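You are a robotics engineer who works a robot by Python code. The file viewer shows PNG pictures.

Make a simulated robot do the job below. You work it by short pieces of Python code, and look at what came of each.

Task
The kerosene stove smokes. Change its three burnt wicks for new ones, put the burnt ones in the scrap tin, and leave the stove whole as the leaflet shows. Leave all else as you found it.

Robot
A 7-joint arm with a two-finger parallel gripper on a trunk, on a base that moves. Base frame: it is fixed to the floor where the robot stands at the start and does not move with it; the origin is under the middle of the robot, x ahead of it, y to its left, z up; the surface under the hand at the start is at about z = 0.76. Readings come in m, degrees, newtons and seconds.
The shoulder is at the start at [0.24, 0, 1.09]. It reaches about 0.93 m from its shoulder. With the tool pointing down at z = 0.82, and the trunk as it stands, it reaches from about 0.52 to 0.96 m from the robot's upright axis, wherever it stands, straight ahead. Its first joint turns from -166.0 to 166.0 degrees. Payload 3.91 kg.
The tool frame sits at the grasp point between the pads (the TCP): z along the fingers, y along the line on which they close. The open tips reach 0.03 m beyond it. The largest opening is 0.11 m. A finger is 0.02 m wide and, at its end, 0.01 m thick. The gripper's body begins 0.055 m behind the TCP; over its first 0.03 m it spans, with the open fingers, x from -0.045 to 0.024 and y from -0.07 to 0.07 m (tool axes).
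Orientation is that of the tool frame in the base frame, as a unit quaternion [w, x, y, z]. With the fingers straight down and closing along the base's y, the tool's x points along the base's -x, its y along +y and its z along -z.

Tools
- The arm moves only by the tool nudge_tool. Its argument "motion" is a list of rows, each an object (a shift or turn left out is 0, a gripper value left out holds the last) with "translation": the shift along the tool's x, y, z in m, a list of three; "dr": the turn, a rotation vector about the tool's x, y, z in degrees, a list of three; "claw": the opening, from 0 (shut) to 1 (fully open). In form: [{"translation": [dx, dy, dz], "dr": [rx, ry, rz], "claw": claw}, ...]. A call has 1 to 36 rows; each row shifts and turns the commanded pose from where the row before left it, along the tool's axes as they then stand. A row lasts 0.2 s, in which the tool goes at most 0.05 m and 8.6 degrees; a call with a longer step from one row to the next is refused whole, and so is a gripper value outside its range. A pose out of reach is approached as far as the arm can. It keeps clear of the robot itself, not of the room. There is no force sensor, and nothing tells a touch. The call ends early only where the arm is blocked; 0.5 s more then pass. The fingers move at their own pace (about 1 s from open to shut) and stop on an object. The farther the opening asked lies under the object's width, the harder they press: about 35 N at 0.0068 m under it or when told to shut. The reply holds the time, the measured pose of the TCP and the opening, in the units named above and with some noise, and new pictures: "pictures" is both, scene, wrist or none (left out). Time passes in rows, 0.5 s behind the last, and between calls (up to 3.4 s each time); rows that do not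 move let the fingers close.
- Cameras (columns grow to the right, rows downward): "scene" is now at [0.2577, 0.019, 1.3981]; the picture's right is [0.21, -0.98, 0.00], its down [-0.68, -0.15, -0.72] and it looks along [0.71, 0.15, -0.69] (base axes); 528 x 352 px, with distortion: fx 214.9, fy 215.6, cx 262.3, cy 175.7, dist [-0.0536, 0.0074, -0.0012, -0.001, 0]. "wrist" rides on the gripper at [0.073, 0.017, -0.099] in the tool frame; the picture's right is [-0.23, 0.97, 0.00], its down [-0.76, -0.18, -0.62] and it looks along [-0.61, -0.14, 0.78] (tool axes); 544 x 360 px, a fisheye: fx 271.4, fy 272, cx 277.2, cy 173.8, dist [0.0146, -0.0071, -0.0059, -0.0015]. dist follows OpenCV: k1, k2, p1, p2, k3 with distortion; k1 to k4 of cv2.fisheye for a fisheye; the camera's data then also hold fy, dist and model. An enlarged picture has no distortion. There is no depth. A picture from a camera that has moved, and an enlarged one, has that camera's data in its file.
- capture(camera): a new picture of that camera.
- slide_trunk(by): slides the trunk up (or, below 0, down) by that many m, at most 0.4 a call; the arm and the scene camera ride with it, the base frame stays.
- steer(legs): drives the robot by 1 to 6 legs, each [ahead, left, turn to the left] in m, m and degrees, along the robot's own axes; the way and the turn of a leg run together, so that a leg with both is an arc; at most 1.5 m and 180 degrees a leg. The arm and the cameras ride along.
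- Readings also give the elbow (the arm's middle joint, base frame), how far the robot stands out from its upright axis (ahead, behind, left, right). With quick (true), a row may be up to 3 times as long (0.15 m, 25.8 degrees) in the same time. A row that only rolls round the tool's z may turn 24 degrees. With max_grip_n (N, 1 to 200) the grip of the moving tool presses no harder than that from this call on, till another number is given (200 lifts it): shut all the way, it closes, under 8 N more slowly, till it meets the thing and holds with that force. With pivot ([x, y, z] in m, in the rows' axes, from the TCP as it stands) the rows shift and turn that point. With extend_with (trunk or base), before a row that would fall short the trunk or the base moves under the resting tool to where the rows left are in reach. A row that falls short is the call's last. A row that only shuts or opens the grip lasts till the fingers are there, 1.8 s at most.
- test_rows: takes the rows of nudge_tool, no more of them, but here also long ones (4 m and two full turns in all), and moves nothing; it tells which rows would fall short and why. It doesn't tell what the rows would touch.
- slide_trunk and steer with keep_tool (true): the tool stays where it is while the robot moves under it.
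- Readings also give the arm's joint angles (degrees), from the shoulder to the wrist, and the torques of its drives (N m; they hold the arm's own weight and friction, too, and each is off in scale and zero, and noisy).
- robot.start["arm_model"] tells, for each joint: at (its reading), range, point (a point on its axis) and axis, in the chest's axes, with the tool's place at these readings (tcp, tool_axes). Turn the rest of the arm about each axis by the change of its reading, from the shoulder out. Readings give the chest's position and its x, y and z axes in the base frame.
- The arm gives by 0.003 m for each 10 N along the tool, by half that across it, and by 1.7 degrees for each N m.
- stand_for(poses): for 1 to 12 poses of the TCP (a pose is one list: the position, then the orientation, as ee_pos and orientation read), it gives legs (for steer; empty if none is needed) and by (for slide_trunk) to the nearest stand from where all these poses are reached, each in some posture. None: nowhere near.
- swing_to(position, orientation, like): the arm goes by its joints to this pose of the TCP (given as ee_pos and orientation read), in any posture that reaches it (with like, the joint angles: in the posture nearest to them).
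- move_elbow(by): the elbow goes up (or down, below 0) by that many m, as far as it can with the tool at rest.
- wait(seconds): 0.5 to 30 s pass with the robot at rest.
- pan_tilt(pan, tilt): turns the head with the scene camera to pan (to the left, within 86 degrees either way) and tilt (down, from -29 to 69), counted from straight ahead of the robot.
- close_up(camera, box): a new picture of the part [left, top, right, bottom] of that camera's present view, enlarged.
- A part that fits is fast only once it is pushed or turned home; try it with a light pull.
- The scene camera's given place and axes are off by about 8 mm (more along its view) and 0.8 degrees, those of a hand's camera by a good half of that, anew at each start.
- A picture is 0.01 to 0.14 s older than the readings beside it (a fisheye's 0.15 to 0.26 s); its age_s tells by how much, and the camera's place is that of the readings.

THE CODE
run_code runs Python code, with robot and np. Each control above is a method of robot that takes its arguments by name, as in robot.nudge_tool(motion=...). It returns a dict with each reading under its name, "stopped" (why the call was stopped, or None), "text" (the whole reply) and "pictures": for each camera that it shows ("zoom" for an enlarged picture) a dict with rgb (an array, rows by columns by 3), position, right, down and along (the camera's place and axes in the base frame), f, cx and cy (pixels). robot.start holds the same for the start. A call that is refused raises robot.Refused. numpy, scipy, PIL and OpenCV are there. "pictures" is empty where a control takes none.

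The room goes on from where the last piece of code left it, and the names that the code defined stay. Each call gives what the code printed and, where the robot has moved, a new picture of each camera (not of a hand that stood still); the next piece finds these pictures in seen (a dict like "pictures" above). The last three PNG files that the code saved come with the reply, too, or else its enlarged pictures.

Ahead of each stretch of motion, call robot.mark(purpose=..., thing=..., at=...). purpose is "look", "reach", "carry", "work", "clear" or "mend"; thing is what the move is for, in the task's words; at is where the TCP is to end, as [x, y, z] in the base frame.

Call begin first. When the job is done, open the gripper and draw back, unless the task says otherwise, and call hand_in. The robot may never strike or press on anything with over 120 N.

Request:
begin()

```text
The code runs in /workdir/runs/start0.
time_s: 0.0
ee_pos: [0.4315, 0.2379, 1.017]
orientation: [-0.001, 0.001, 1.0, 0.0]
finger_gap: 0.11
joint angles: [11.1, 82.5, -61.0, 136.4, 106.6, -115.2, 127.1]
joint torques: [-0.27, 11.37, 5.79, -1.35, -0.01, -0.16, -0.08]
elbow: [0.5987, -0.0399, 1.0613]
trunk travel left (down, up): [-0.605, 0.078]
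robot x, y, heading: [0.0047, -0.0009, 0.0]
stands out: [0.664, 0.34, 0.34, 0.34]
chest position: [0.1401, -0.0008, 1.0891]
chest axes: [[1.0, 0.0, 0.0], [0.0, 1.0, 0.0], [0.0, 0.0, 1.0]]
head pan, tilt: [12.2, 43.8]
at 0 s; pictures: scene, wrist
```

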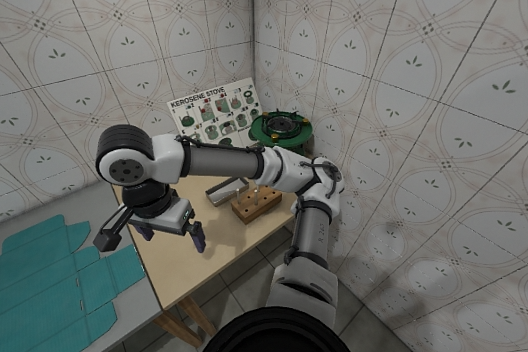

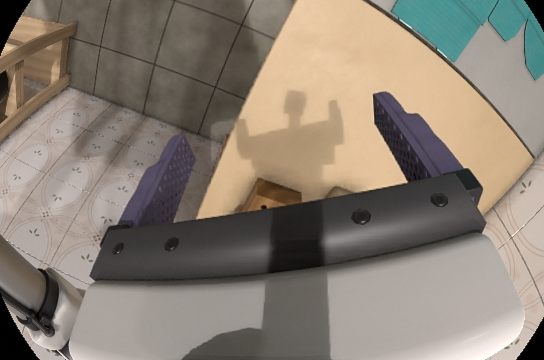

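```python
print(robot.start.keys())
print(robot.start['arm_model'])
r=robot.close_up(camera='scene', box=[160,70,270,150])
r2=robot.close_up(camera='scene', box=[235,95,325,175])
r3=robot.close_up(camera='scene', box=[195,160,305,235])
print(r['text'])
print({k:(v if k!='rgb' else v.shape) for k,v in r['pictures']['zoom'].items()})
print({k:(v if k!='rgb' else v.shape) for k,v in robot.start['pictures']['scene'].items()})
print({k:(v if k!='rgb' else v.shape) for k,v in robot.start['pictures']['wrist'].items()})
```

```text
dict_keys(['stopped', 'text', 'time_s', 'ee_pos', 'orientation', 'finger_gap', 'joint angles', 'joint torques', 'elbow', 'trunk travel left (down, up)', 'robot x, y, heading', 'stands out', 'chest position', 'chest axes', 'head pan, tilt', 'pictures', 'arm_model'])
{'at': [11.06, 82.55, -60.98, 136.42, 106.63, -115.17, 127.13], 'range': [[-164.0, 164.0], [-66.0, 124.0], [-147.0, 147.0], [2.0, 147.0], [-164.0, 164.0], [-115.0, 115.0], [-172.0, 172.0]], 'point': [[0.1, 0.0, 0.1], [0.1, 0.0, 0.0], [0.2051, -0.0205, -0.014], [0.4584, -0.0386, -0.0297], [0.425, 0.0614, 0.0285], [0.2912, 0.238, 0.1326], [0.2911, 0.238, 0.0626]], 'axis': [[0.0, 0.0, -1.0], [-0.1919, -0.9814, 0.0], [0.9731, -0.1902, -0.1297], [0.0182, -0.4979, 0.8671], [-0.5467, 0.7211, 0.4256], [0.7969, 0.6041, 0.0001], [-0.0001, 0.0004, -1.0]], 'slides': [False, False, False, False, False, False, False], 'tcp': [0.2911, 0.238, -0.0724], 'tool_axes': [[-1.0, -0.0006, 0.0001], [-0.0006, 1.0, 0.0004], [-0.0001, 0.0004, -1.0]]}
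4.32 times; it has an f, cx and cy of its own
{'position': array([0.2577, 0.019 , 1.3981]), 'right': array([ 0.211 , -0.9775,  0.    ]), 'down': array([-0.677 , -0.1461, -0.7213]), 'along': array([ 0.7051,  0.1522, -0.6926]), 'f': 928.0, 'cx': 472.6, 'cy': 464.7, 'age_s': 0.041, 'rgb': (354, 528, 3)}
{'position': array([0.2577, 0.019 , 1.3981]), 'right': array([ 0.211 , -0.9775,  0.    ]), 'down': array([-0.677 , -0.1461, -0.7213]), 'along': array([ 0.7051,  0.1522, -0.6926]), 'f': 214.9, 'cx': 262.3, 'cy': 175.7, 'fy': 215.6, 'dist': array([-0.0536,  0.0074, -0.0012, -0.001 ,  0.    ]), 'model': 'radial', 'age_s': 0.041, 'rgb': (352, 528, 3)}
{'position': array([0.3572, 0.2544, 1.1157]), 'right': array([2.272e-01, 9.738e-01, 9.000e-04]), 'down': array([ 0.761 , -0.1782,  0.6238]), 'along': array([ 0.6077, -0.1411, -0.7816]), 'f': 271.4, 'cx': 277.2, 'cy': 173.8, 'fy': 272.0, 'dist': array([ 0.0146, -0.0071, -0.0059, -0.0015]), 'model': 'fisheye', 'age_s': 0.207, 'rgb': (360, 544, 3)}
at 0 s; pictures: 002_zoom.png, 003_zoom.png, 004_zoom.png
```

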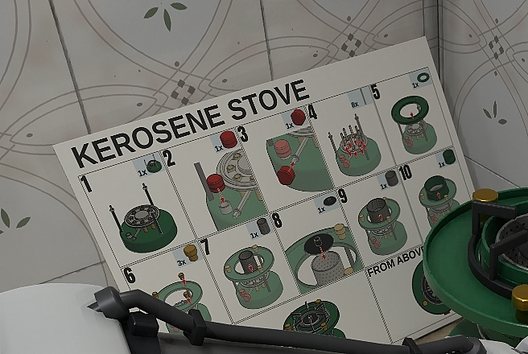

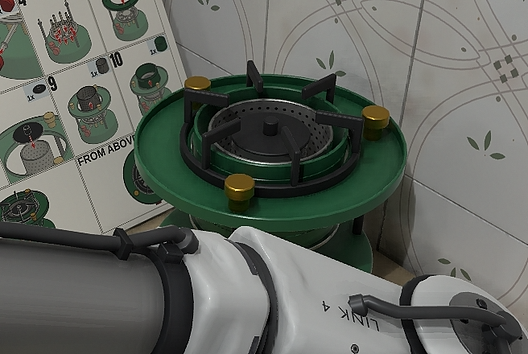

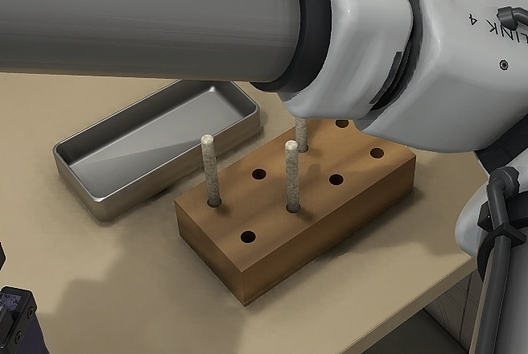

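```python
from PIL import Image
import cv2
def zoom(cam,box,name=None,scale=2):
    r=robot.close_up(camera=cam, box=[int(b) for b in box])
    p=r['pictures']['zoom']
    if name:
        im=Image.fromarray(p['rgb'])
        im=im.resize((int(im.width*scale),int(im.height*scale)),Image.LANCZOS)
        im.save(name)
    return p
p=zoom('scene',[168,90,228,135],'a.png',2.5)
p=zoom('scene',[205,78,265,123],'b.png',2.5)
p=zoom('scene',[180,108,260,150],'c.png',2.5)
print(p['f'])
```

```text
1402.0
at 0 s; pictures: a.png, b.png, c.png
```

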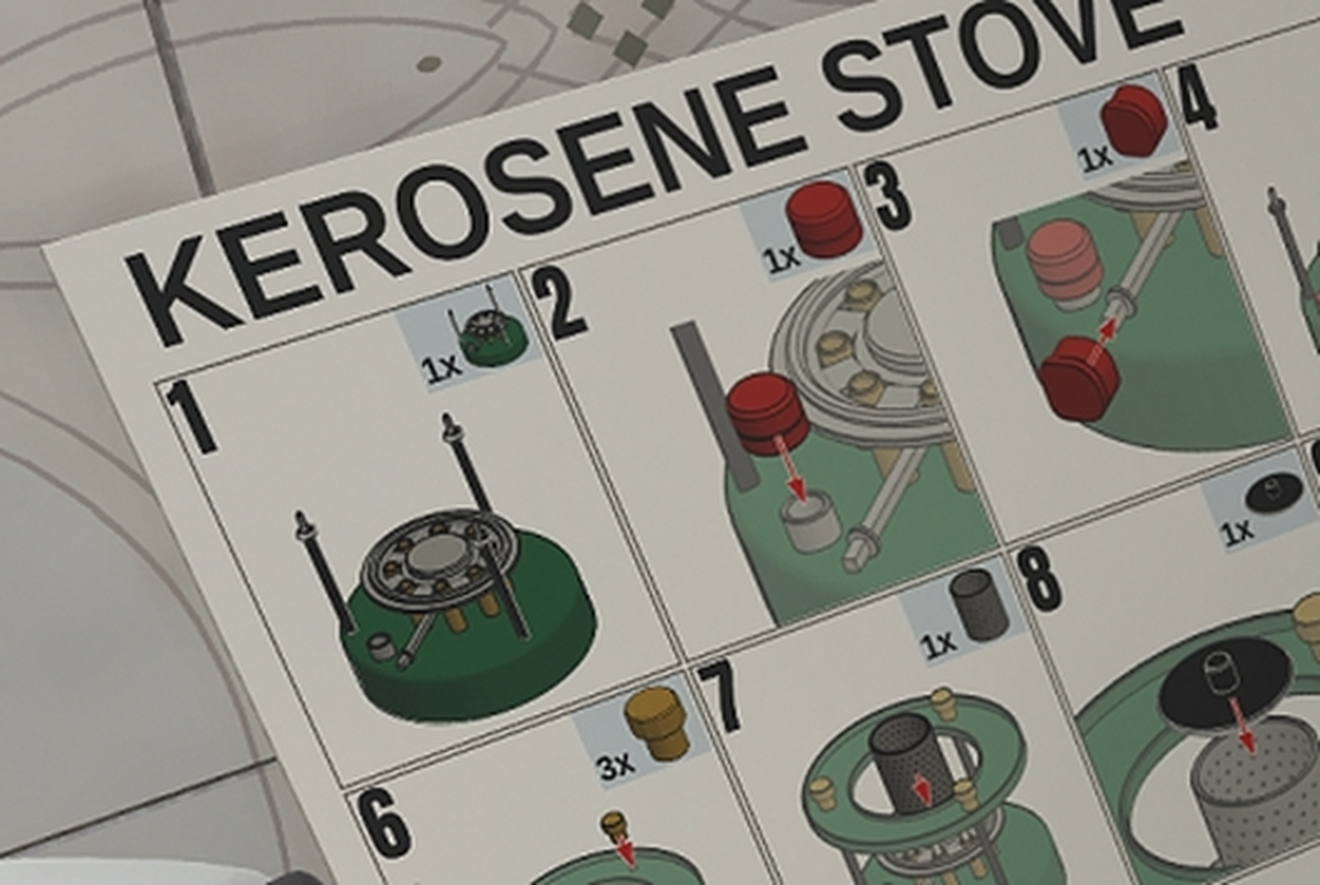

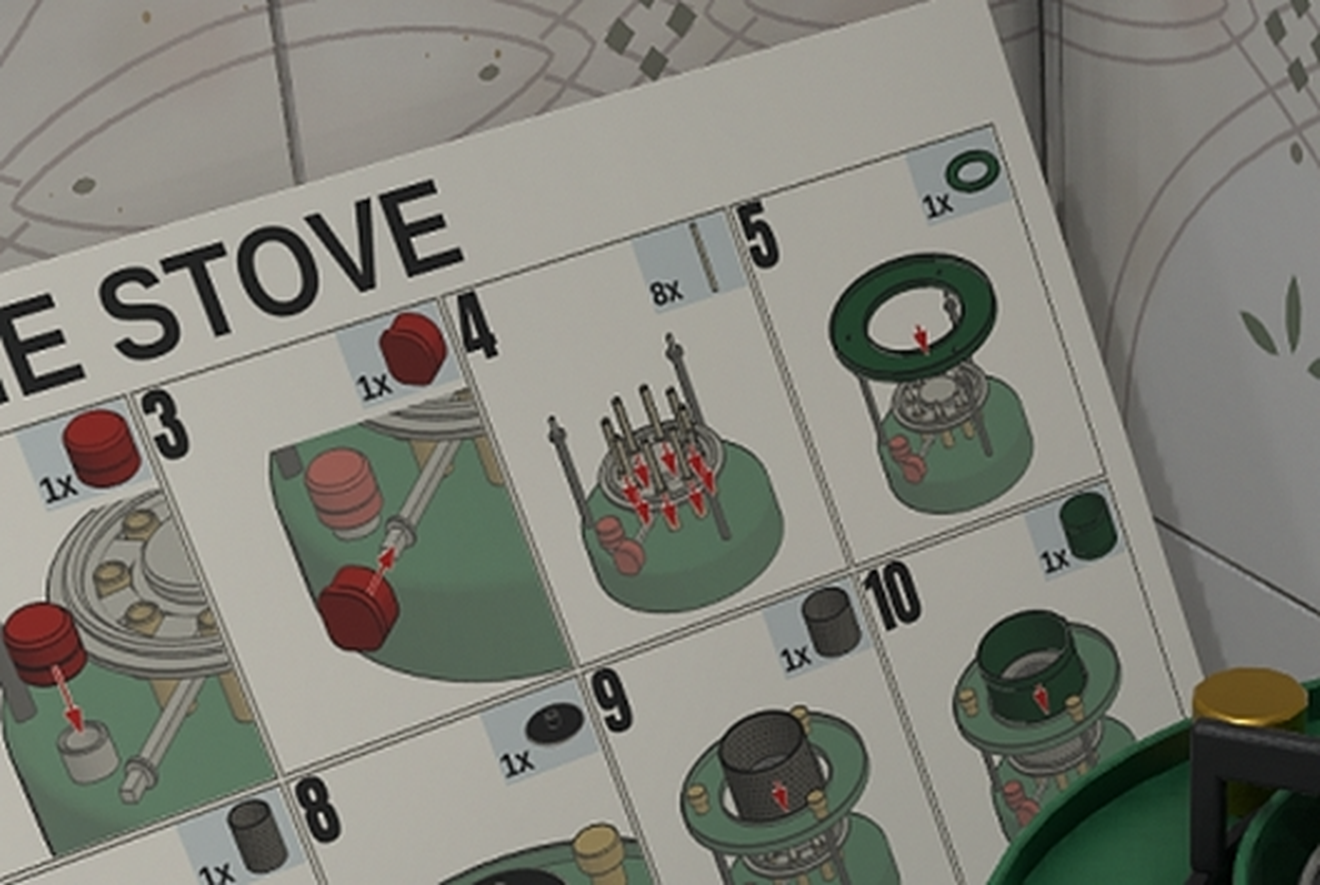

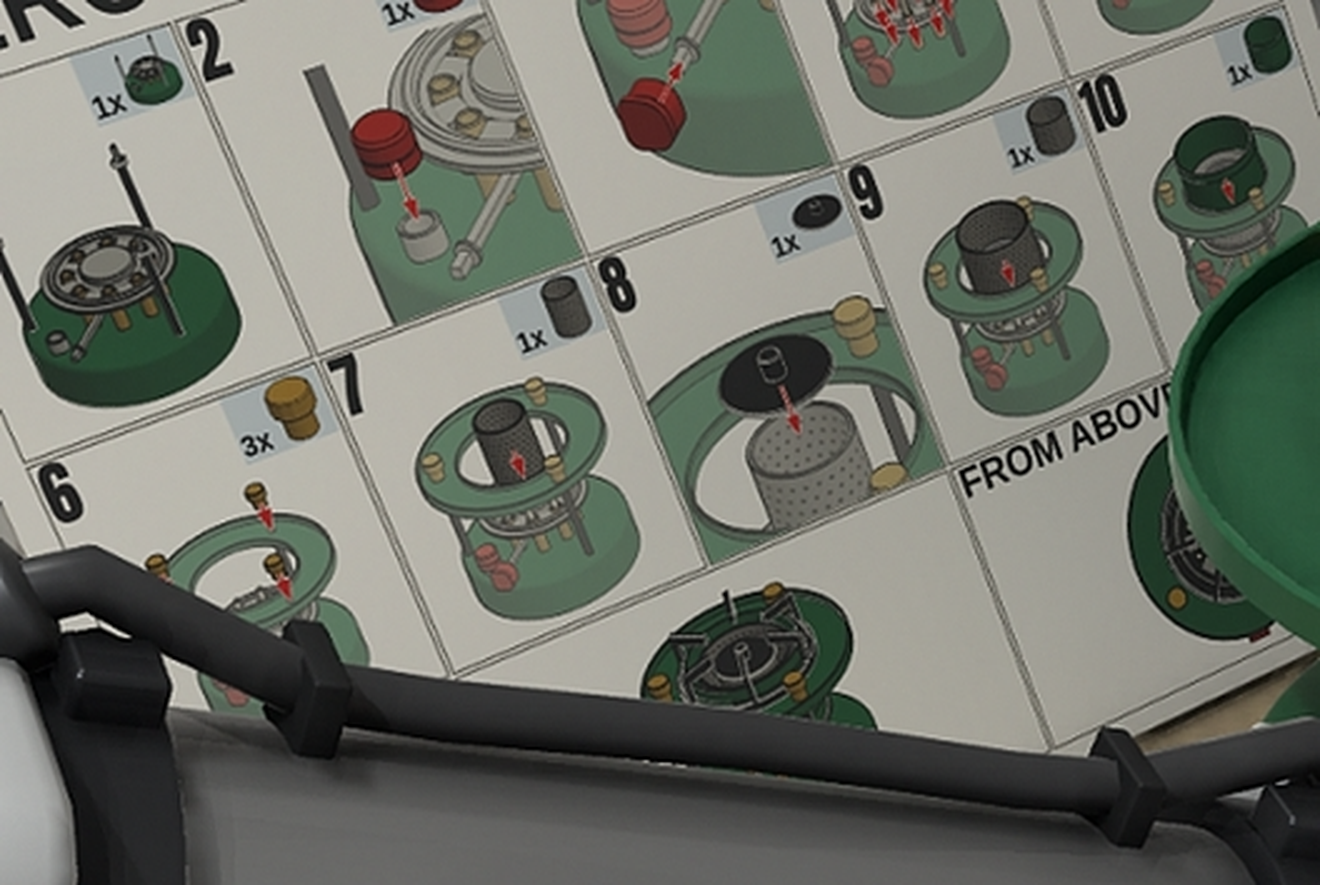

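```python
from scipy.spatial.transform import Rotation as Rot
from scipy.optimize import least_squares
np.set_printoptions(precision=4,suppress=True,linewidth=150)
def Rc(p): return np.stack([p['right'],p['down'],p['along']],1)
def Kof(p): return np.array([[p['f'],0,p['cx']],[0,p.get('fy',p['f']),p['cy']],[0,0,1.]])
def ray(p,uv):
    uv=np.array(uv,float).reshape(-1,1,2)
    m=p.get('model')
    if m=='fisheye': n=cv2.fisheye.undistortPoints(uv,Kof(p),np.array(p['dist'],float))
    elif m=='radial': n=cv2.undistortPoints(uv,Kof(p),np.array(p['dist'],float))
    else: n=cv2.undistortPoints(uv,Kof(p),None)
    n=n.reshape(-1,2); d=np.c_[n,np.ones(len(n))]@Rc(p).T
    return d/np.linalg.norm(d,axis=1)[:,None]
def onz(p,uv,z):
    d=ray(p,uv); t=(z-p['position'][2])/d[:,2]
    return p['position']+d*t[:,None]
def proj(p,P):
    P=np.array(P,float).reshape(-1,3); c=(P-p['position'])@Rc(p)
    m=p.get('model')
    if m=='fisheye': return cv2.fisheye.projectPoints(c.reshape(-1,1,3),np.zeros(3),np.zeros(3),Kof(p),np.array(p['dist'],float))[0].reshape(-1,2)
    return cv2.projectPoints(c.reshape(-1,1,3),np.zeros(3),np.zeros(3),Kof(p),np.array(p['dist'],float) if m=='radial' else None)[0].reshape(-1,2)
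def tri(obs):
    A=np.zeros((3,3));b=np.zeros(3)
    for p,uv in obs:
        d=ray(p,uv)[0];M=np.eye(3)-np.outer(d,d);A+=M;b+=M@p['position']
    X=np.linalg.solve(A,b)
    return X,[float(np.linalg.norm(np.cross(X-p['position'],ray(p,uv)[0]))) for p,uv in obs]
S0=robot.start['pictures']['scene'];W0=robot.start['pictures']['wrist']
Image.fromarray(S0['rgb']).resize((1584,1056),Image.LANCZOS).save('a.png')
Image.fromarray(W0['rgb']).resize((1360,900),Image.LANCZOS).save('b.png')
for n,uv in dict(tablecorner=(164,309),tableedge=(293,217),tableleft=(112,186),block=(246,225),tin=(215,207)).items(): print(n,onz(S0,uv,0.76))
```

```text
tablecorner [[0.3533 0.3065 0.76  ]]
tableedge [[0.7222 0.0066 0.76  ]]
tableleft [[0.7136 0.7594 0.76  ]]
block [[0.6545 0.1625 0.76  ]]
tin [[0.7055 0.2964 0.76  ]]
at 0 s; pictures: a.png, b.png
```

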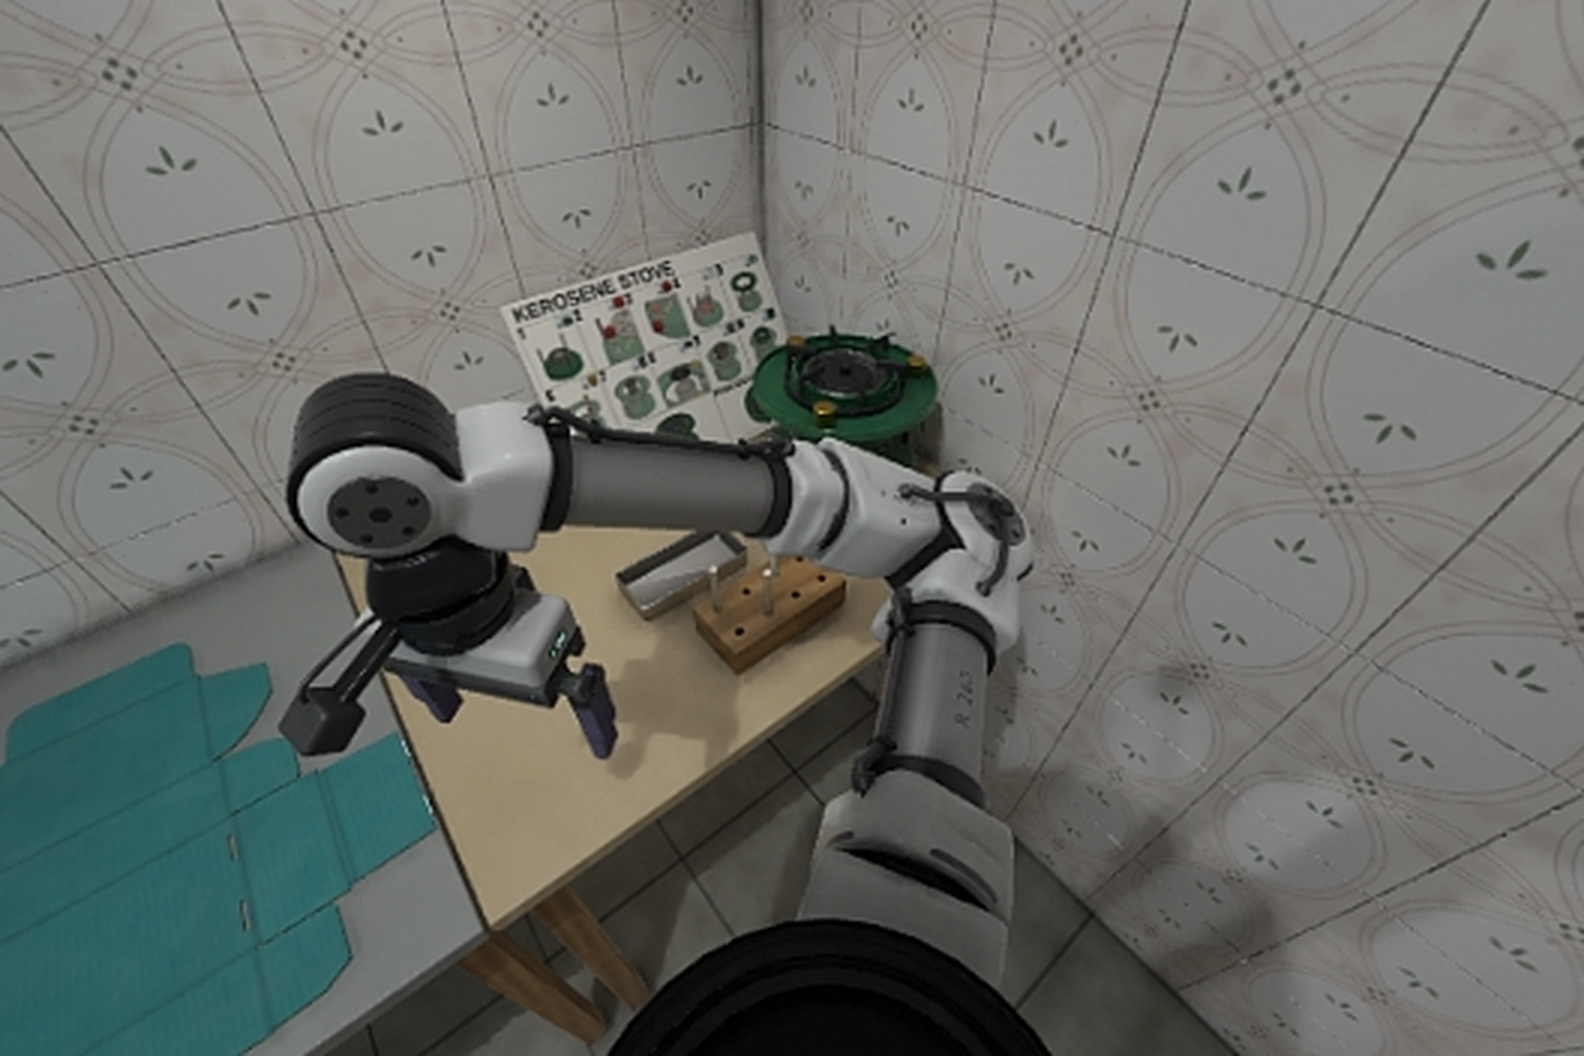

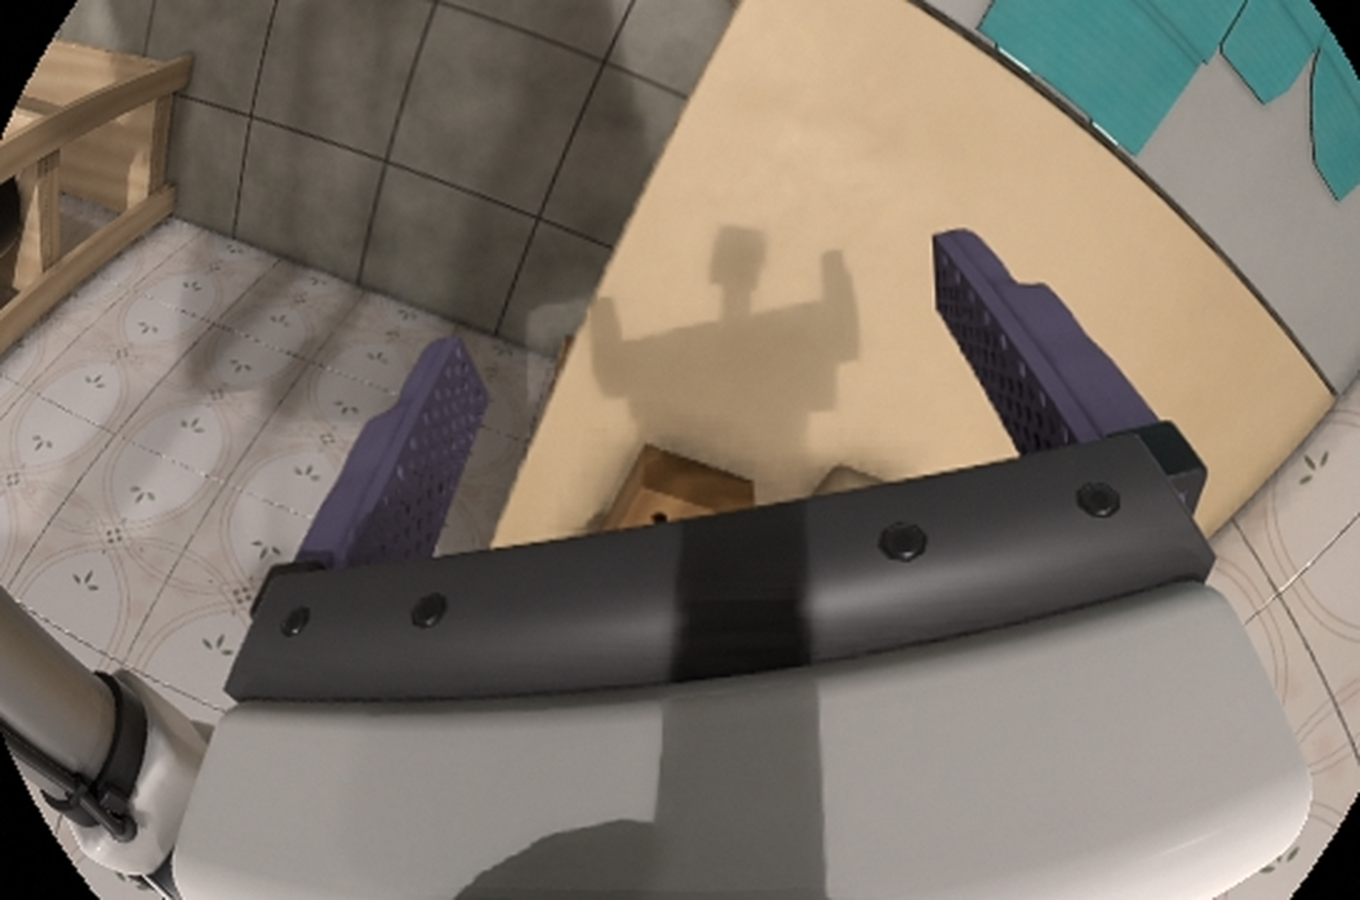

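```python
def s3(u,v): return ((u+0.5)/3-0.5,(v+0.5)/3-0.5)
print('wall floor line',onz(S0,[s3(1012,826),s3(1092,912),s3(1235,1052)],0))
print('table front',onz(S0,[s3(491,929),s3(700,776),s3(880,648)],0.76))
print('table left',onz(S0,[s3(491,929),s3(420,765),s3(338,555)],0.76))
print('table back (grey table)',onz(S0,[s3(0,668),s3(160,605),s3(320,540)],0.76))
d=ray(S0,[s3(762,125),s3(760,10),s3(764,230)]);print('corner dir',np.degrees(np.arctan2(d[:,1],d[:,0])))
for z in (0.95,1.0,1.05): print(z,onz(S0,[s3(845,372),s3(752,385),s3(937,385),s3(824,410),s3(795,342),s3(917,361)],z))
def w25(u,v): return ((u+0.5)/2.5-0.5,(v+0.5)/2.5-0.5)
print(tri([(S0,s3(338,555)),(W0,w25(1337,395))]))
print(onz(W0,[w25(1337,395),w25(905,0),w25(740,0),w25(495,545),w25(1212,535)],0.76))
print('wall floor W',onz(W0,[w25(178,220),w25(360,288),w25(500,335)],0))
```

```text
wall floor line [[ 0.8833 -0.3379  0.    ]
 [ 0.7405 -0.4917  0.    ]
 [ 0.5514 -0.7216  0.    ]]
table front [[0.3522 0.3079 0.76  ]
 [0.5295 0.17   0.76  ]
 [0.728  0.0073 0.76  ]]
table left [[0.3522 0.3079 0.76  ]
 [0.4745 0.4615 0.76  ]
 [0.7206 0.7634 0.76  ]]
table back (grey table) [[0.4571 1.0556 0.76  ]
 [0.5871 0.9404 0.76  ]
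 [0.7405 0.811  0.76  ]]
corner dir [14.1794 14.1262 14.2231]
0.95 [[ 1.0256  0.1061  0.95  ]
 [ 0.9671  0.2201  0.95  ]
 [ 1.0194 -0.017   0.95  ]
 [ 0.9296  0.1181  0.95  ]
 [ 1.093   0.1888  0.95  ]
 [ 1.0765  0.013   0.95  ]]
1.0 [[ 0.9399  0.0963  1.    ]
 [ 0.888   0.1977  1.    ]
 [ 0.9344 -0.0129  1.    ]
 [ 0.8546  0.1071  1.    ]
 [ 0.9998  0.1698  1.    ]
 [ 0.9852  0.0136  1.    ]]
1.05 [[ 0.8542  0.0866  1.05  ]
 [ 0.8088  0.1752  1.05  ]
 [ 0.8494 -0.0089  1.05  ]
 [ 0.7796  0.096   1.05  ]
 [ 0.9066  0.1509  1.05  ]
 [ 0.8938  0.0143  1.05  ]]
(array([0.7055, 0.7463, 0.7782]), [0.0040497412245370165, 0.004049741224536617])
[[0.7227 0.7776 0.76  ]
 [0.3872 0.3562 0.76  ]
 [0.3747 0.2738 0.76  ]
 [0.7069 0.0093 0.76  ]
 [0.8734 0.661  0.76  ]]
wall floor W [[ 0.432  -0.8519  0.    ]
 [ 0.7194 -0.4973  0.    ]
 [ 0.8973 -0.2564  0.    ]]
at 0 s; pictures: none, as the robot has not moved
```

```python
A=np.radians(51.0); U=np.array([np.cos(A),np.sin(A),0]); V=np.array([np.sin(A),-np.cos(A),0]); Z=np.array([0,0,1.])
def uv(P): P=np.array(P,float); return np.stack([P[...,:2]@U[:2],P[...,:2]@V[:2]],-1)
def xy(u,v,z=0): return u*U+v*V+z*Z
P=onz(W0,[w25(178,220),w25(190,88),w25(190,55)],0);print(P,uv(P))
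AM=robot.start['arm_model']
def fk(q,chest=None,axes=None):
    pts=[np.array(p,float) for p in AM['point']];ax=[np.array(a,float)/np.linalg.norm(a) for a in AM['axis']]
    R=np.eye(3);t=np.zeros(3);out=[]
    for i in range(7):
        out.append(R@pts[i]+t)
        Ri=Rot.from_rotvec(ax[i]*np.radians(q[i]-AM['at'][i])).as_matrix()
        t=R@(pts[i]-Ri@pts[i])+t;R=R@Ri
    tcp=R@np.array(AM['tcp'])+t;Rt=R@np.array(AM['tool_axes']).T
    out=np.array(out+[tcp])
    if chest is not None:
        C=np.array(axes).T;out=out@C.T+chest;Rt=C@Rt
    return out,Rt
o,Rt=fk(robot.start['joint angles'],np.array(robot.start['chest position']),robot.start['chest axes']);print(o,Rt)
print(fk([0,0,0,0,0,0,0]))
print(uv(onz(S0,[s3(740,672),s3(845,610),s3(640,620),s3(618,590)],0.76)))
print(uv(onz(S0,[s3(845,372)],0.96)))
p=zoom('scene',[240,100,320,153],'a.png',2.5)
```

```text
[[ 0.432  -0.8519  0.    ]
 [ 0.2039 -0.6749  0.    ]
 [ 0.1449 -0.6456  0.    ]] [[-0.3902  0.8719]
 [-0.3962  0.5832]
 [-0.4106  0.5189]]
[[ 0.2401 -0.0008  1.1891]
 [ 0.2401 -0.0008  1.0891]
 [ 0.3452 -0.0214  1.075 ]
 [ 0.5984 -0.0396  1.0591]
 [ 0.5652  0.0604  1.1173]
 [ 0.4317  0.2371  1.2215]
 [ 0.4316  0.2371  1.1515]
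 [ 0.4315  0.2371  1.0165]] [[-1.      0.0001 -0.0005]
 [ 0.0001  1.      0.0001]
 [ 0.0005  0.0001 -1.    ]]
(array([[ 0.1   ,  0.    ,  0.1   ],
       [ 0.1   ,  0.    , -0.    ],
       [ 0.1   ,  0.    , -0.108 ],
       [ 0.1353,  0.    , -0.36  ],
       [ 0.1   , -0.    , -0.4751],
       [ 0.0998, -0.0001, -0.7199],
       [ 0.0999, -0.    , -0.7899],
       [ 0.0999, -0.0001, -0.9249]]), array([[-1.    ,  0.0001, -0.    ],
       [ 0.0001,  1.    , -0.0001],
       [ 0.    , -0.0001, -1.    ]]))
[[0.5419 0.4105]
 [0.5333 0.5677]
 [0.6817 0.3574]
 [0.743  0.3594]]
[[0.7155 0.7182]]
at 0 s; pictures: a.png
```

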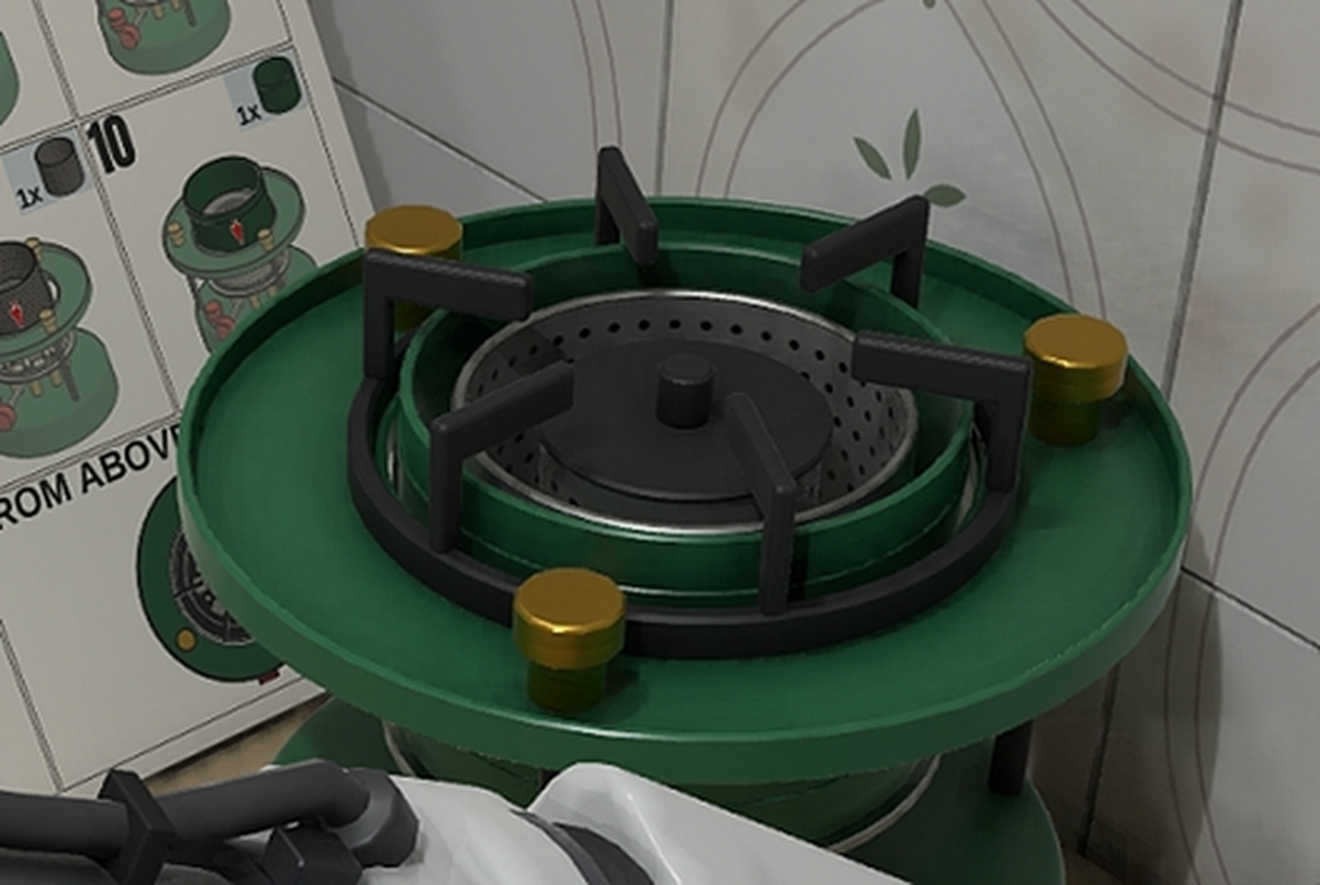

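```python
D=xy(0.0,0.385)[:2]-np.array([0.0047,-0.0009]);th=np.radians(45)
Vm=np.array([[np.sin(th),-(1-np.cos(th))],[1-np.cos(th),np.sin(th)]])/th
w=np.linalg.solve(Vm,D);print(D,w)
Z0={'stove':p,'leaf':None}
Z0['block']=zoom('scene',[220,175,290,228]);Z0['tin']=zoom('scene',[198,170,258,212])
robot.mark(purpose='reach',thing='the kerosene stove',at=[0.433,0.228,1.087])
r=robot.steer(legs=[[float(w[0]),float(w[1]),45.0]]);print(r['text'])
S1a=r['pictures']['scene']
r=robot.slide_trunk(by=0.07);print(r['text'])
```

```text
[ 0.2945 -0.2414] [ 0.1844 -0.3445]
time_s: 3.3
ee_pos: [0.4271, 0.2398, 1.0178]
orientation: [0.0, -0.384, 0.923, -0.001]
finger_gap: 0.11
joint angles: [11.1, 82.5, -61.0, 136.4, 106.6, -115.2, 127.1]
joint torques: [-0.36, 11.17, 5.84, -1.67, -0.05, -0.14, -0.03]
elbow: [0.7438, 0.1641, 1.061]
trunk travel left (down, up): [-0.605, 0.078]
robot x, y, heading: [0.2952, -0.2355, 45.2]
stands out: [0.664, 0.34, 0.34, 0.34]
chest position: [0.3915, -0.1358, 1.0894]
chest axes: [[0.7046, 0.7096, 0.0002], [-0.7096, 0.7046, -0.0001], [-0.0002, 0.0, 1.0]]
head pan, tilt: [12.2, 43.8]
time_s: 4.7
ee_pos: [0.4279, 0.2387, 1.0876]
orientation: [0.0, -0.384, 0.923, -0.001]
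finger_gap: 0.11
joint angles: [11.2, 82.2, -61.3, 136.6, 106.2, -115.1, 127.0]
joint torques: [-1.04, 11.59, 6.01, -1.71, 0.05, -0.23, -0.01]
elbow: [0.7412, 0.1625, 1.131]
trunk travel left (down, up): [-0.675, 0.008]
robot x, y, heading: [0.2955, -0.2357, 45.2]
stands out: [0.665, 0.34, 0.34, 0.34]
chest position: [0.3923, -0.1364, 1.1612]
chest axes: [[0.7044, 0.7098, -0.0003], [-0.7098, 0.7044, 0.0], [0.0002, 0.0002, 1.0]]
head pan, tilt: [12.2, 43.8]
at 5 s; pictures: scene, wrist, 009_zoom.png, 010_zoom.png
```

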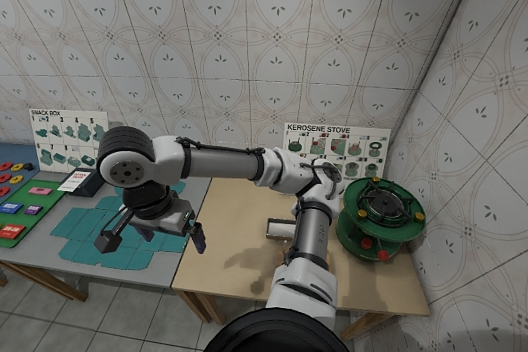

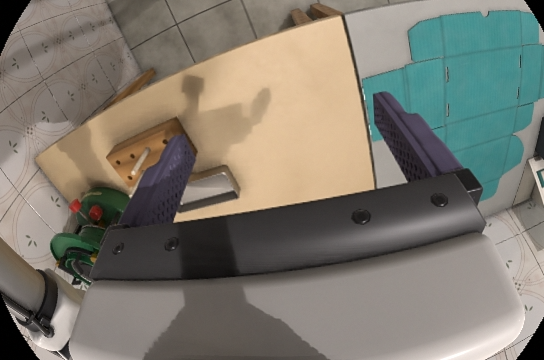

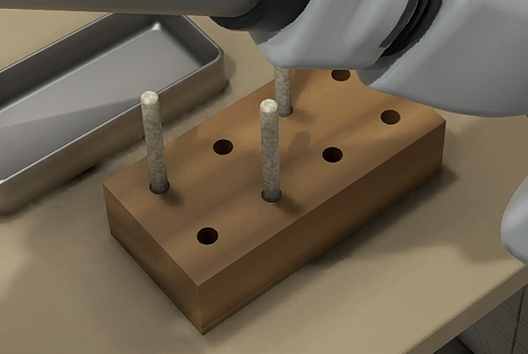

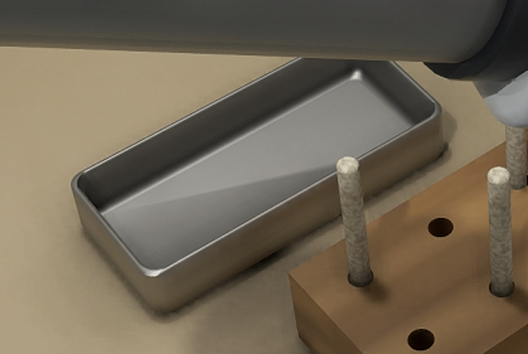

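```python
S1=seen['scene'];W1=seen['wrist']
Z1={}
Z1['stove']=zoom('scene',[325,170,445,270],'a.png',2.5)
Z1['top']=zoom('scene',[340,175,430,245],'b.png',2.5)
Z1['leaf']=zoom('scene',[310,125,400,185],'c.png',2.5)
for k in Z1: print(k,Z1[k]['f'],Z1[k]['cx'],Z1[k]['cy'],Z1[k]['rgb'].shape)
print(Z1['top']['position'])
```

```text
stove 725.8 -167.7 19.1 (354, 528, 3)
top 1046.2 -352.2 3.0 (354, 528, 3)
leaf 1213.3 -270.2 295.8 (354, 528, 3)
[ 0.4615 -0.0382  1.47  ]
at 5 s; pictures: a.png, b.png, c.png
```

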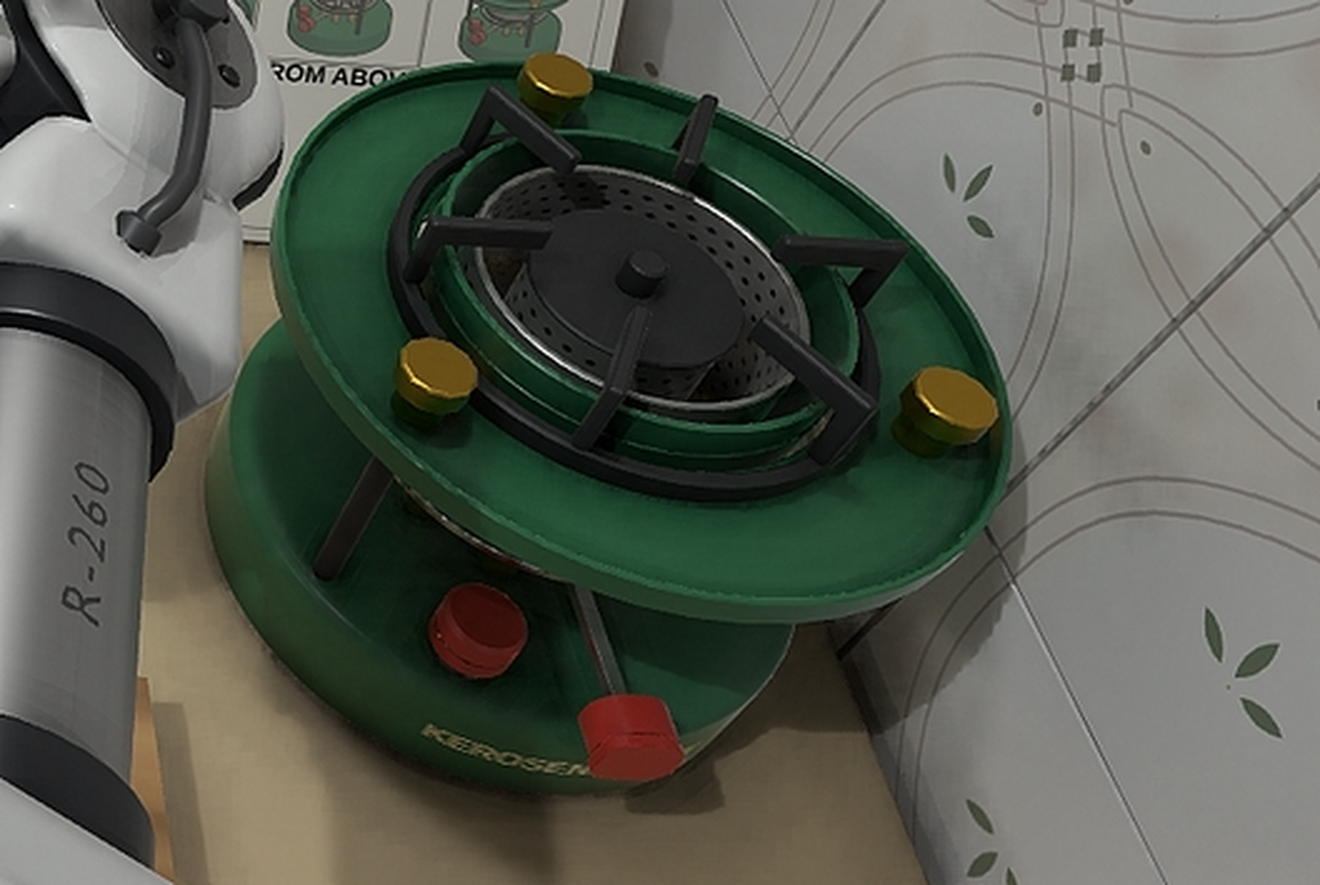

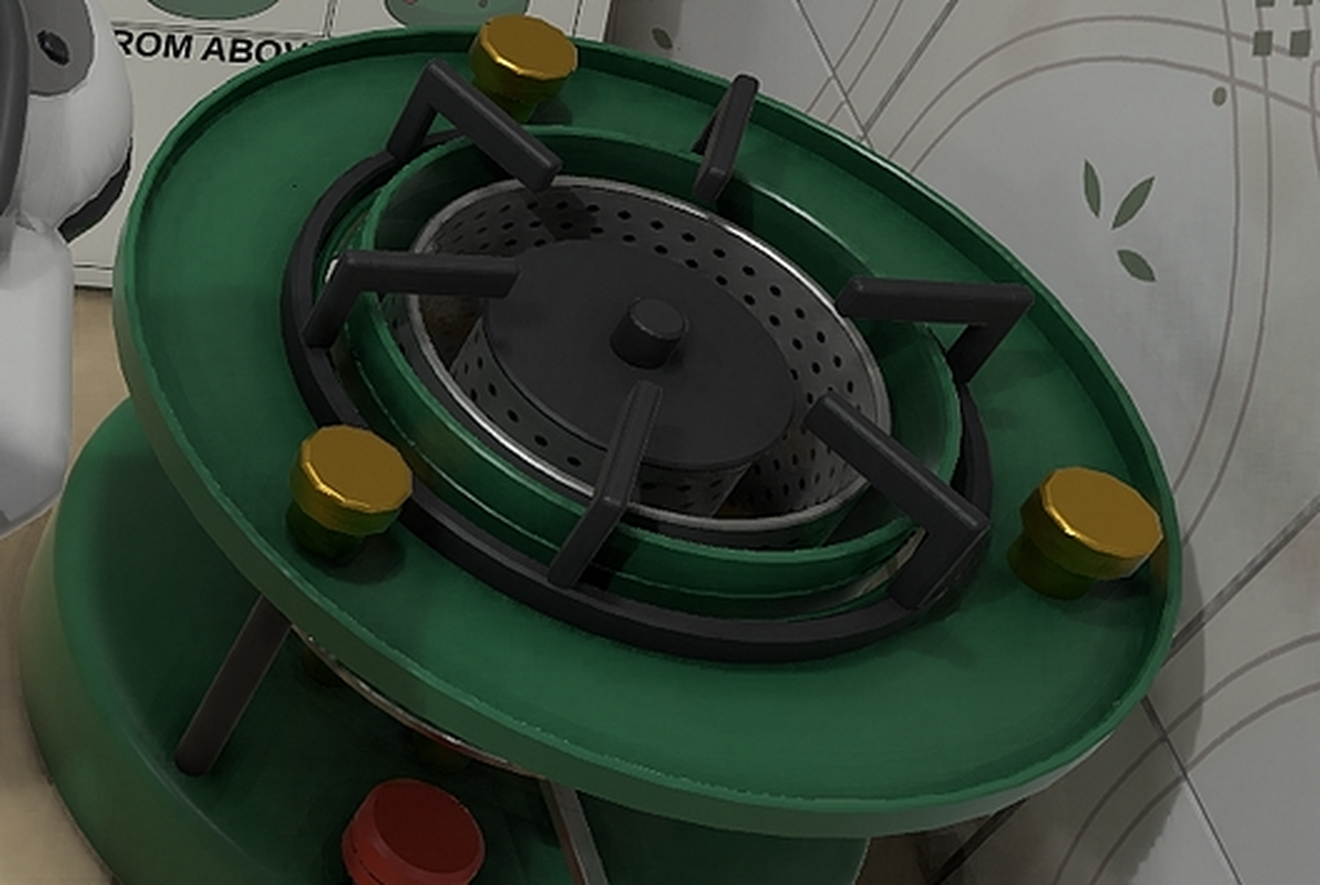

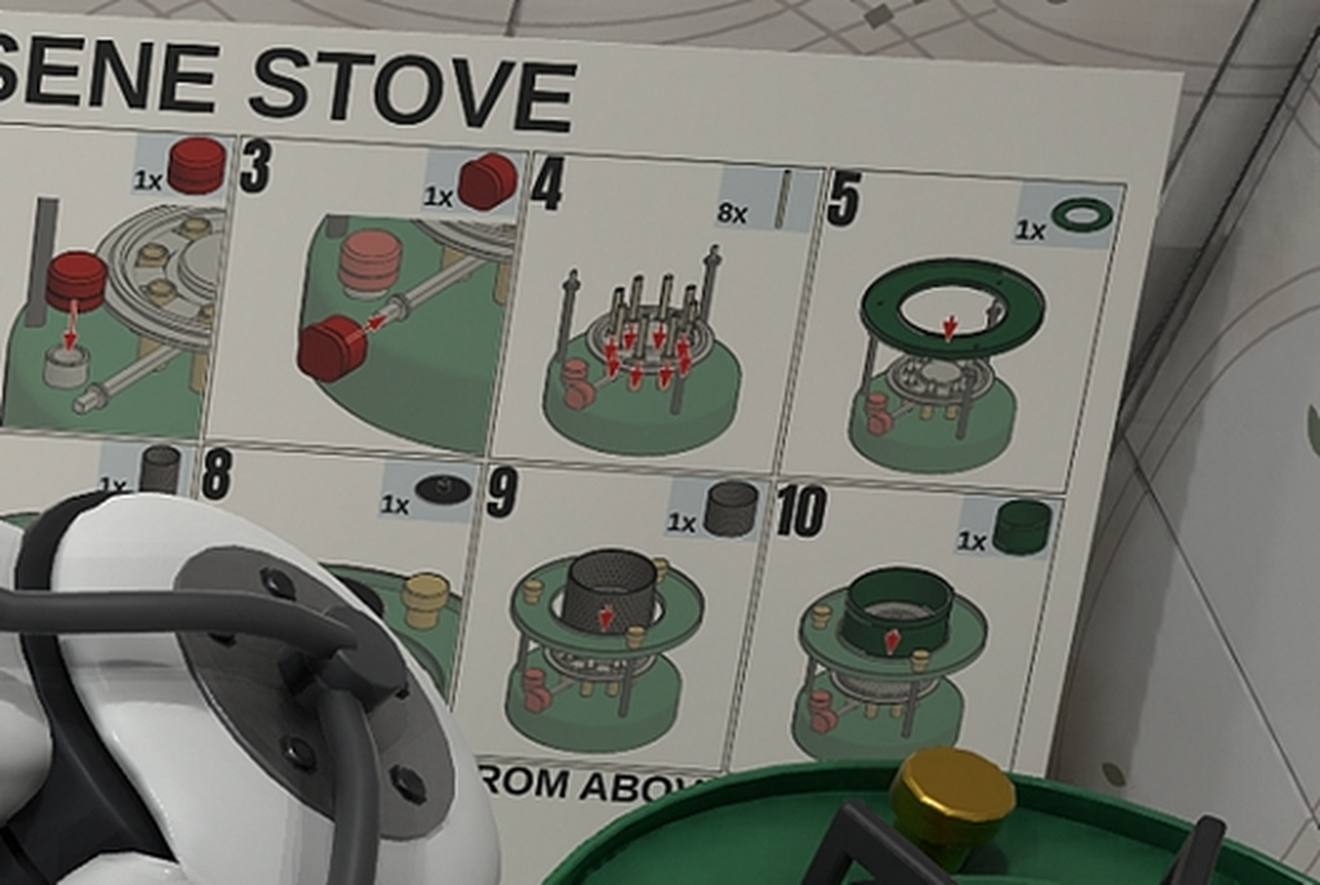

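```python
def k25(u,v): return ((u+0.5)/2.5-0.5,(v+0.5)/2.5-0.5)
m0=dict(knob=(686,370),nA=(570,598),nB=(413,229),nC=(1076,341),o1=(372,255),i1=(527,277),o2=(609,150),i2=(647,222),o3=(921,199),i3=(808,250),o4=(1028,362),i4=(858,338),o5=(781,487),i5=(736,397),o6=(440,428),i6=(566,364))
m1=dict(knob=(657,319),nA=(357,470),nB=(526,47),nC=(1100,510),o1=(432,64),i1=(553,168),o2=(747,78),i2=(715,172),o3=(1028,292),i3=(850,283),o4=(985,521),i4=(826,397),o5=(612,503),i5=(650,385),o6=(345,255),i6=(517,264))
T={}
for k in m0:
    X,e=tri([(Z0['stove'],k25(*m0[k])),(Z1['top'],k25(*m1[k]))]);T[k]=X;print(k,X,uv(X),np.round(e,4))
c=np.mean([T[k] for k in ('nA','nB','nC')],0);print(c)
for k in T: d=T[k]-c;print(k,round(np.hypot(*d[:2]),4),round(np.degrees(np.arctan2(d[1],d[0])),1))
```

```text
knob [0.9909 0.1013 0.9786] [0.7023 0.7063] [0.0004 0.0004]
nA [0.8963 0.1122 0.9752] [0.6513 0.626 ] [0.0003 0.0003]
nB [1.0459 0.1777 0.9778] [0.7963 0.701 ] [0.0004 0.0004]
nC [1.0285 0.0134 0.976 ] [0.6577 0.7909] [0.0006 0.0006]
o1 [0.9991 0.1785 0.9953] [0.7675 0.6641] [0.0009 0.0009]
i1 [0.9925 0.1395 0.9969] [0.733  0.6836] [0.0001 0.0001]
o2 [1.0624 0.1323 0.9955] [0.7714 0.7424] [0.0006 0.0006]
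i2 [1.0239 0.1167 0.9975] [0.735  0.7223] [0.0003 0.0003]
o3 [1.0544 0.0546 0.9948] [0.706  0.7851] [0.0004 0.0004]
i3 [1.0181 0.0779 0.9978] [0.7012 0.7422] [0.0006 0.0006]
o4 [0.9839 0.0235 0.994 ] [0.6374 0.7498] [0.0005 0.0005]
i4 [0.986  0.0621 0.9942] [0.6688 0.7272] [0.0004 0.0004]
o5 [0.9203 0.0709 0.9935] [0.6342 0.6706] [0. 0.]
i5 [0.9567 0.086  0.993 ] [0.6689 0.6893] [0.0005 0.0005]
o6 [0.9286 0.1483 0.994 ] [0.6996 0.6283] [0.0012 0.0012]
i6 [0.9616 0.1253 0.9937] [0.7025 0.6685] [0.0004 0.0004]
[0.9903 0.1011 0.9763]
knob 0.0007 16.7
nA 0.0946 173.3
nB 0.0947 54.0
nC 0.0957 -66.4
o1 0.0779 83.5
i1 0.0385 86.6
o2 0.0786 23.4
i2 0.0371 24.8
o3 0.0792 -35.9
i3 0.0362 -39.8
o4 0.0779 -94.7
i4 0.0392 -96.2
o5 0.0763 -156.6
i5 0.0368 -155.8
o6 0.0776 142.6
i6 0.0375 139.8
at 5 s; pictures: none, as the robot has not moved
```

```python
from PIL import ImageDraw
def circ(c,r,z,n=180):
    a=np.linspace(0,2*np.pi,n+1);return np.c_[c[0]+r*np.cos(a),c[1]+r*np.sin(a),np.full(n+1,z)]
def fitcirc(obs,c,r0,z0,free=False):
    def res(x):
        cc=x[2:4] if free else c
        o=[]
        for p,pts in obs:
            P=onz(p,pts,x[1]);o+=list(np.hypot(P[:,0]-cc[0],P[:,1]-cc[1])-x[0])
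        return np.array(o)
    s=least_squares(res,[r0,z0]+(list(c[:2]) if free else []));return s.x,np.round(s.fun*1000,1)
def overlay(p,curves,name,scale=2.5,pts=(),gain=1.0):
    a=np.clip(255*(p['rgb']/255.)**(1/gain),0,255).astype(np.uint8)
    im=Image.fromarray(a);im=im.resize((int(im.width*scale),int(im.height*scale)),Image.LANCZOS);d=ImageDraw.Draw(im)
    cols=['red','cyan','yellow','magenta','lime','orange','white','blue']
    for i,C in enumerate(curves):
        q=(proj(p,C)+0.5)*scale-0.5;d.line([tuple(x) for x in q],fill=cols[i%8],width=1)
    for P in pts:
        q=(proj(p,P)[0]+0.5)*scale-0.5;d.line([q[0]-6,q[1],q[0]+6,q[1]],fill='red');d.line([q[0],q[1]-6,q[0],q[1]+6],fill='red')
    im.save(name)
K=lambda L:[k25(*x) for x in L]
c0=np.array([0.9905,0.1012])
F={}
F['plate']=fitcirc([(Z1['top'],K([(127,270),(400,30),(1178,560),(900,806),(500,737),(1000,250)])),(Z0['stove'],K([(183,440),(700,200),(1188,480),(640,738)]))],c0,0.12,0.96)
F['shield']=fitcirc([(Z1['top'],K([(366,240),(560,131),(955,420),(760,556),(480,455)])),(Z0['stove'],K([(404,395),(690,246),(970,400),(690,541)]))],c0,0.065,0.97)
F['osleeve']=fitcirc([(Z1['top'],K([(411,280),(580,180),(886,420),(740,525),(520,450)])),(Z0['stove'],K([(456,405),(690,292),(915,420),(690,527)]))],c0,0.05,0.97)
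F['lid']=fitcirc([(Z1['top'],K([(484,320),(795,410),(690,466),(560,421),(600,240)])),(Z0['stove'],K([(541,425),(831,425),(690,497),(690,338)]))],c0,0.035,0.96)
F['gring']=fitcirc([(Z1['top'],K([(284,290),(992,480),(760,662),(520,596)])),(Z0['stove'],K([(348,470),(690,659),(1018,500)]))],c0,0.08,0.95)
for k in F: print(k,F[k])
cur=[circ(c0,*F[k][0][:2]) for k in F]
overlay(Z1['top'],cur,'a.png',gain=1.5);overlay(Z0['stove'],cur,'b.png',gain=1.5)
overlay(Z1['stove'],[circ(c0,0.115,0.76),circ(c0,0.115,0.82),circ(c0,0.07,0.86)],'c.png',gain=1.6)
```

```text
plate (array([0.1195, 0.9596]), array([-1.2,  1.2, -1.2, -1.7,  2.9, -0.5, -1.7,  1.6, -0.6,  1.1]))
shield (array([0.0662, 0.9751]), array([-0.4,  0.5, -0.5, -1.5,  0.3, -0.4,  0.4,  0.3,  1.2]))
osleeve (array([0.0534, 0.9701]), array([-0.1,  0.8, -0.2, -0.5, -0.6, -0.1, -0.6,  1. ,  0.4]))
lid (array([0.0352, 0.9673]), array([ 0.2, -0.2, -0.8, -0.4,  1. , -1.4, -0.1,  1.6,  0.1]))
gring (array([0.0802, 0.9548]), array([-1.3,  2.6, -1.1, -2. , -1.4,  2.9,  0.2]))
at 5 s; pictures: a.png, b.png, c.png
```

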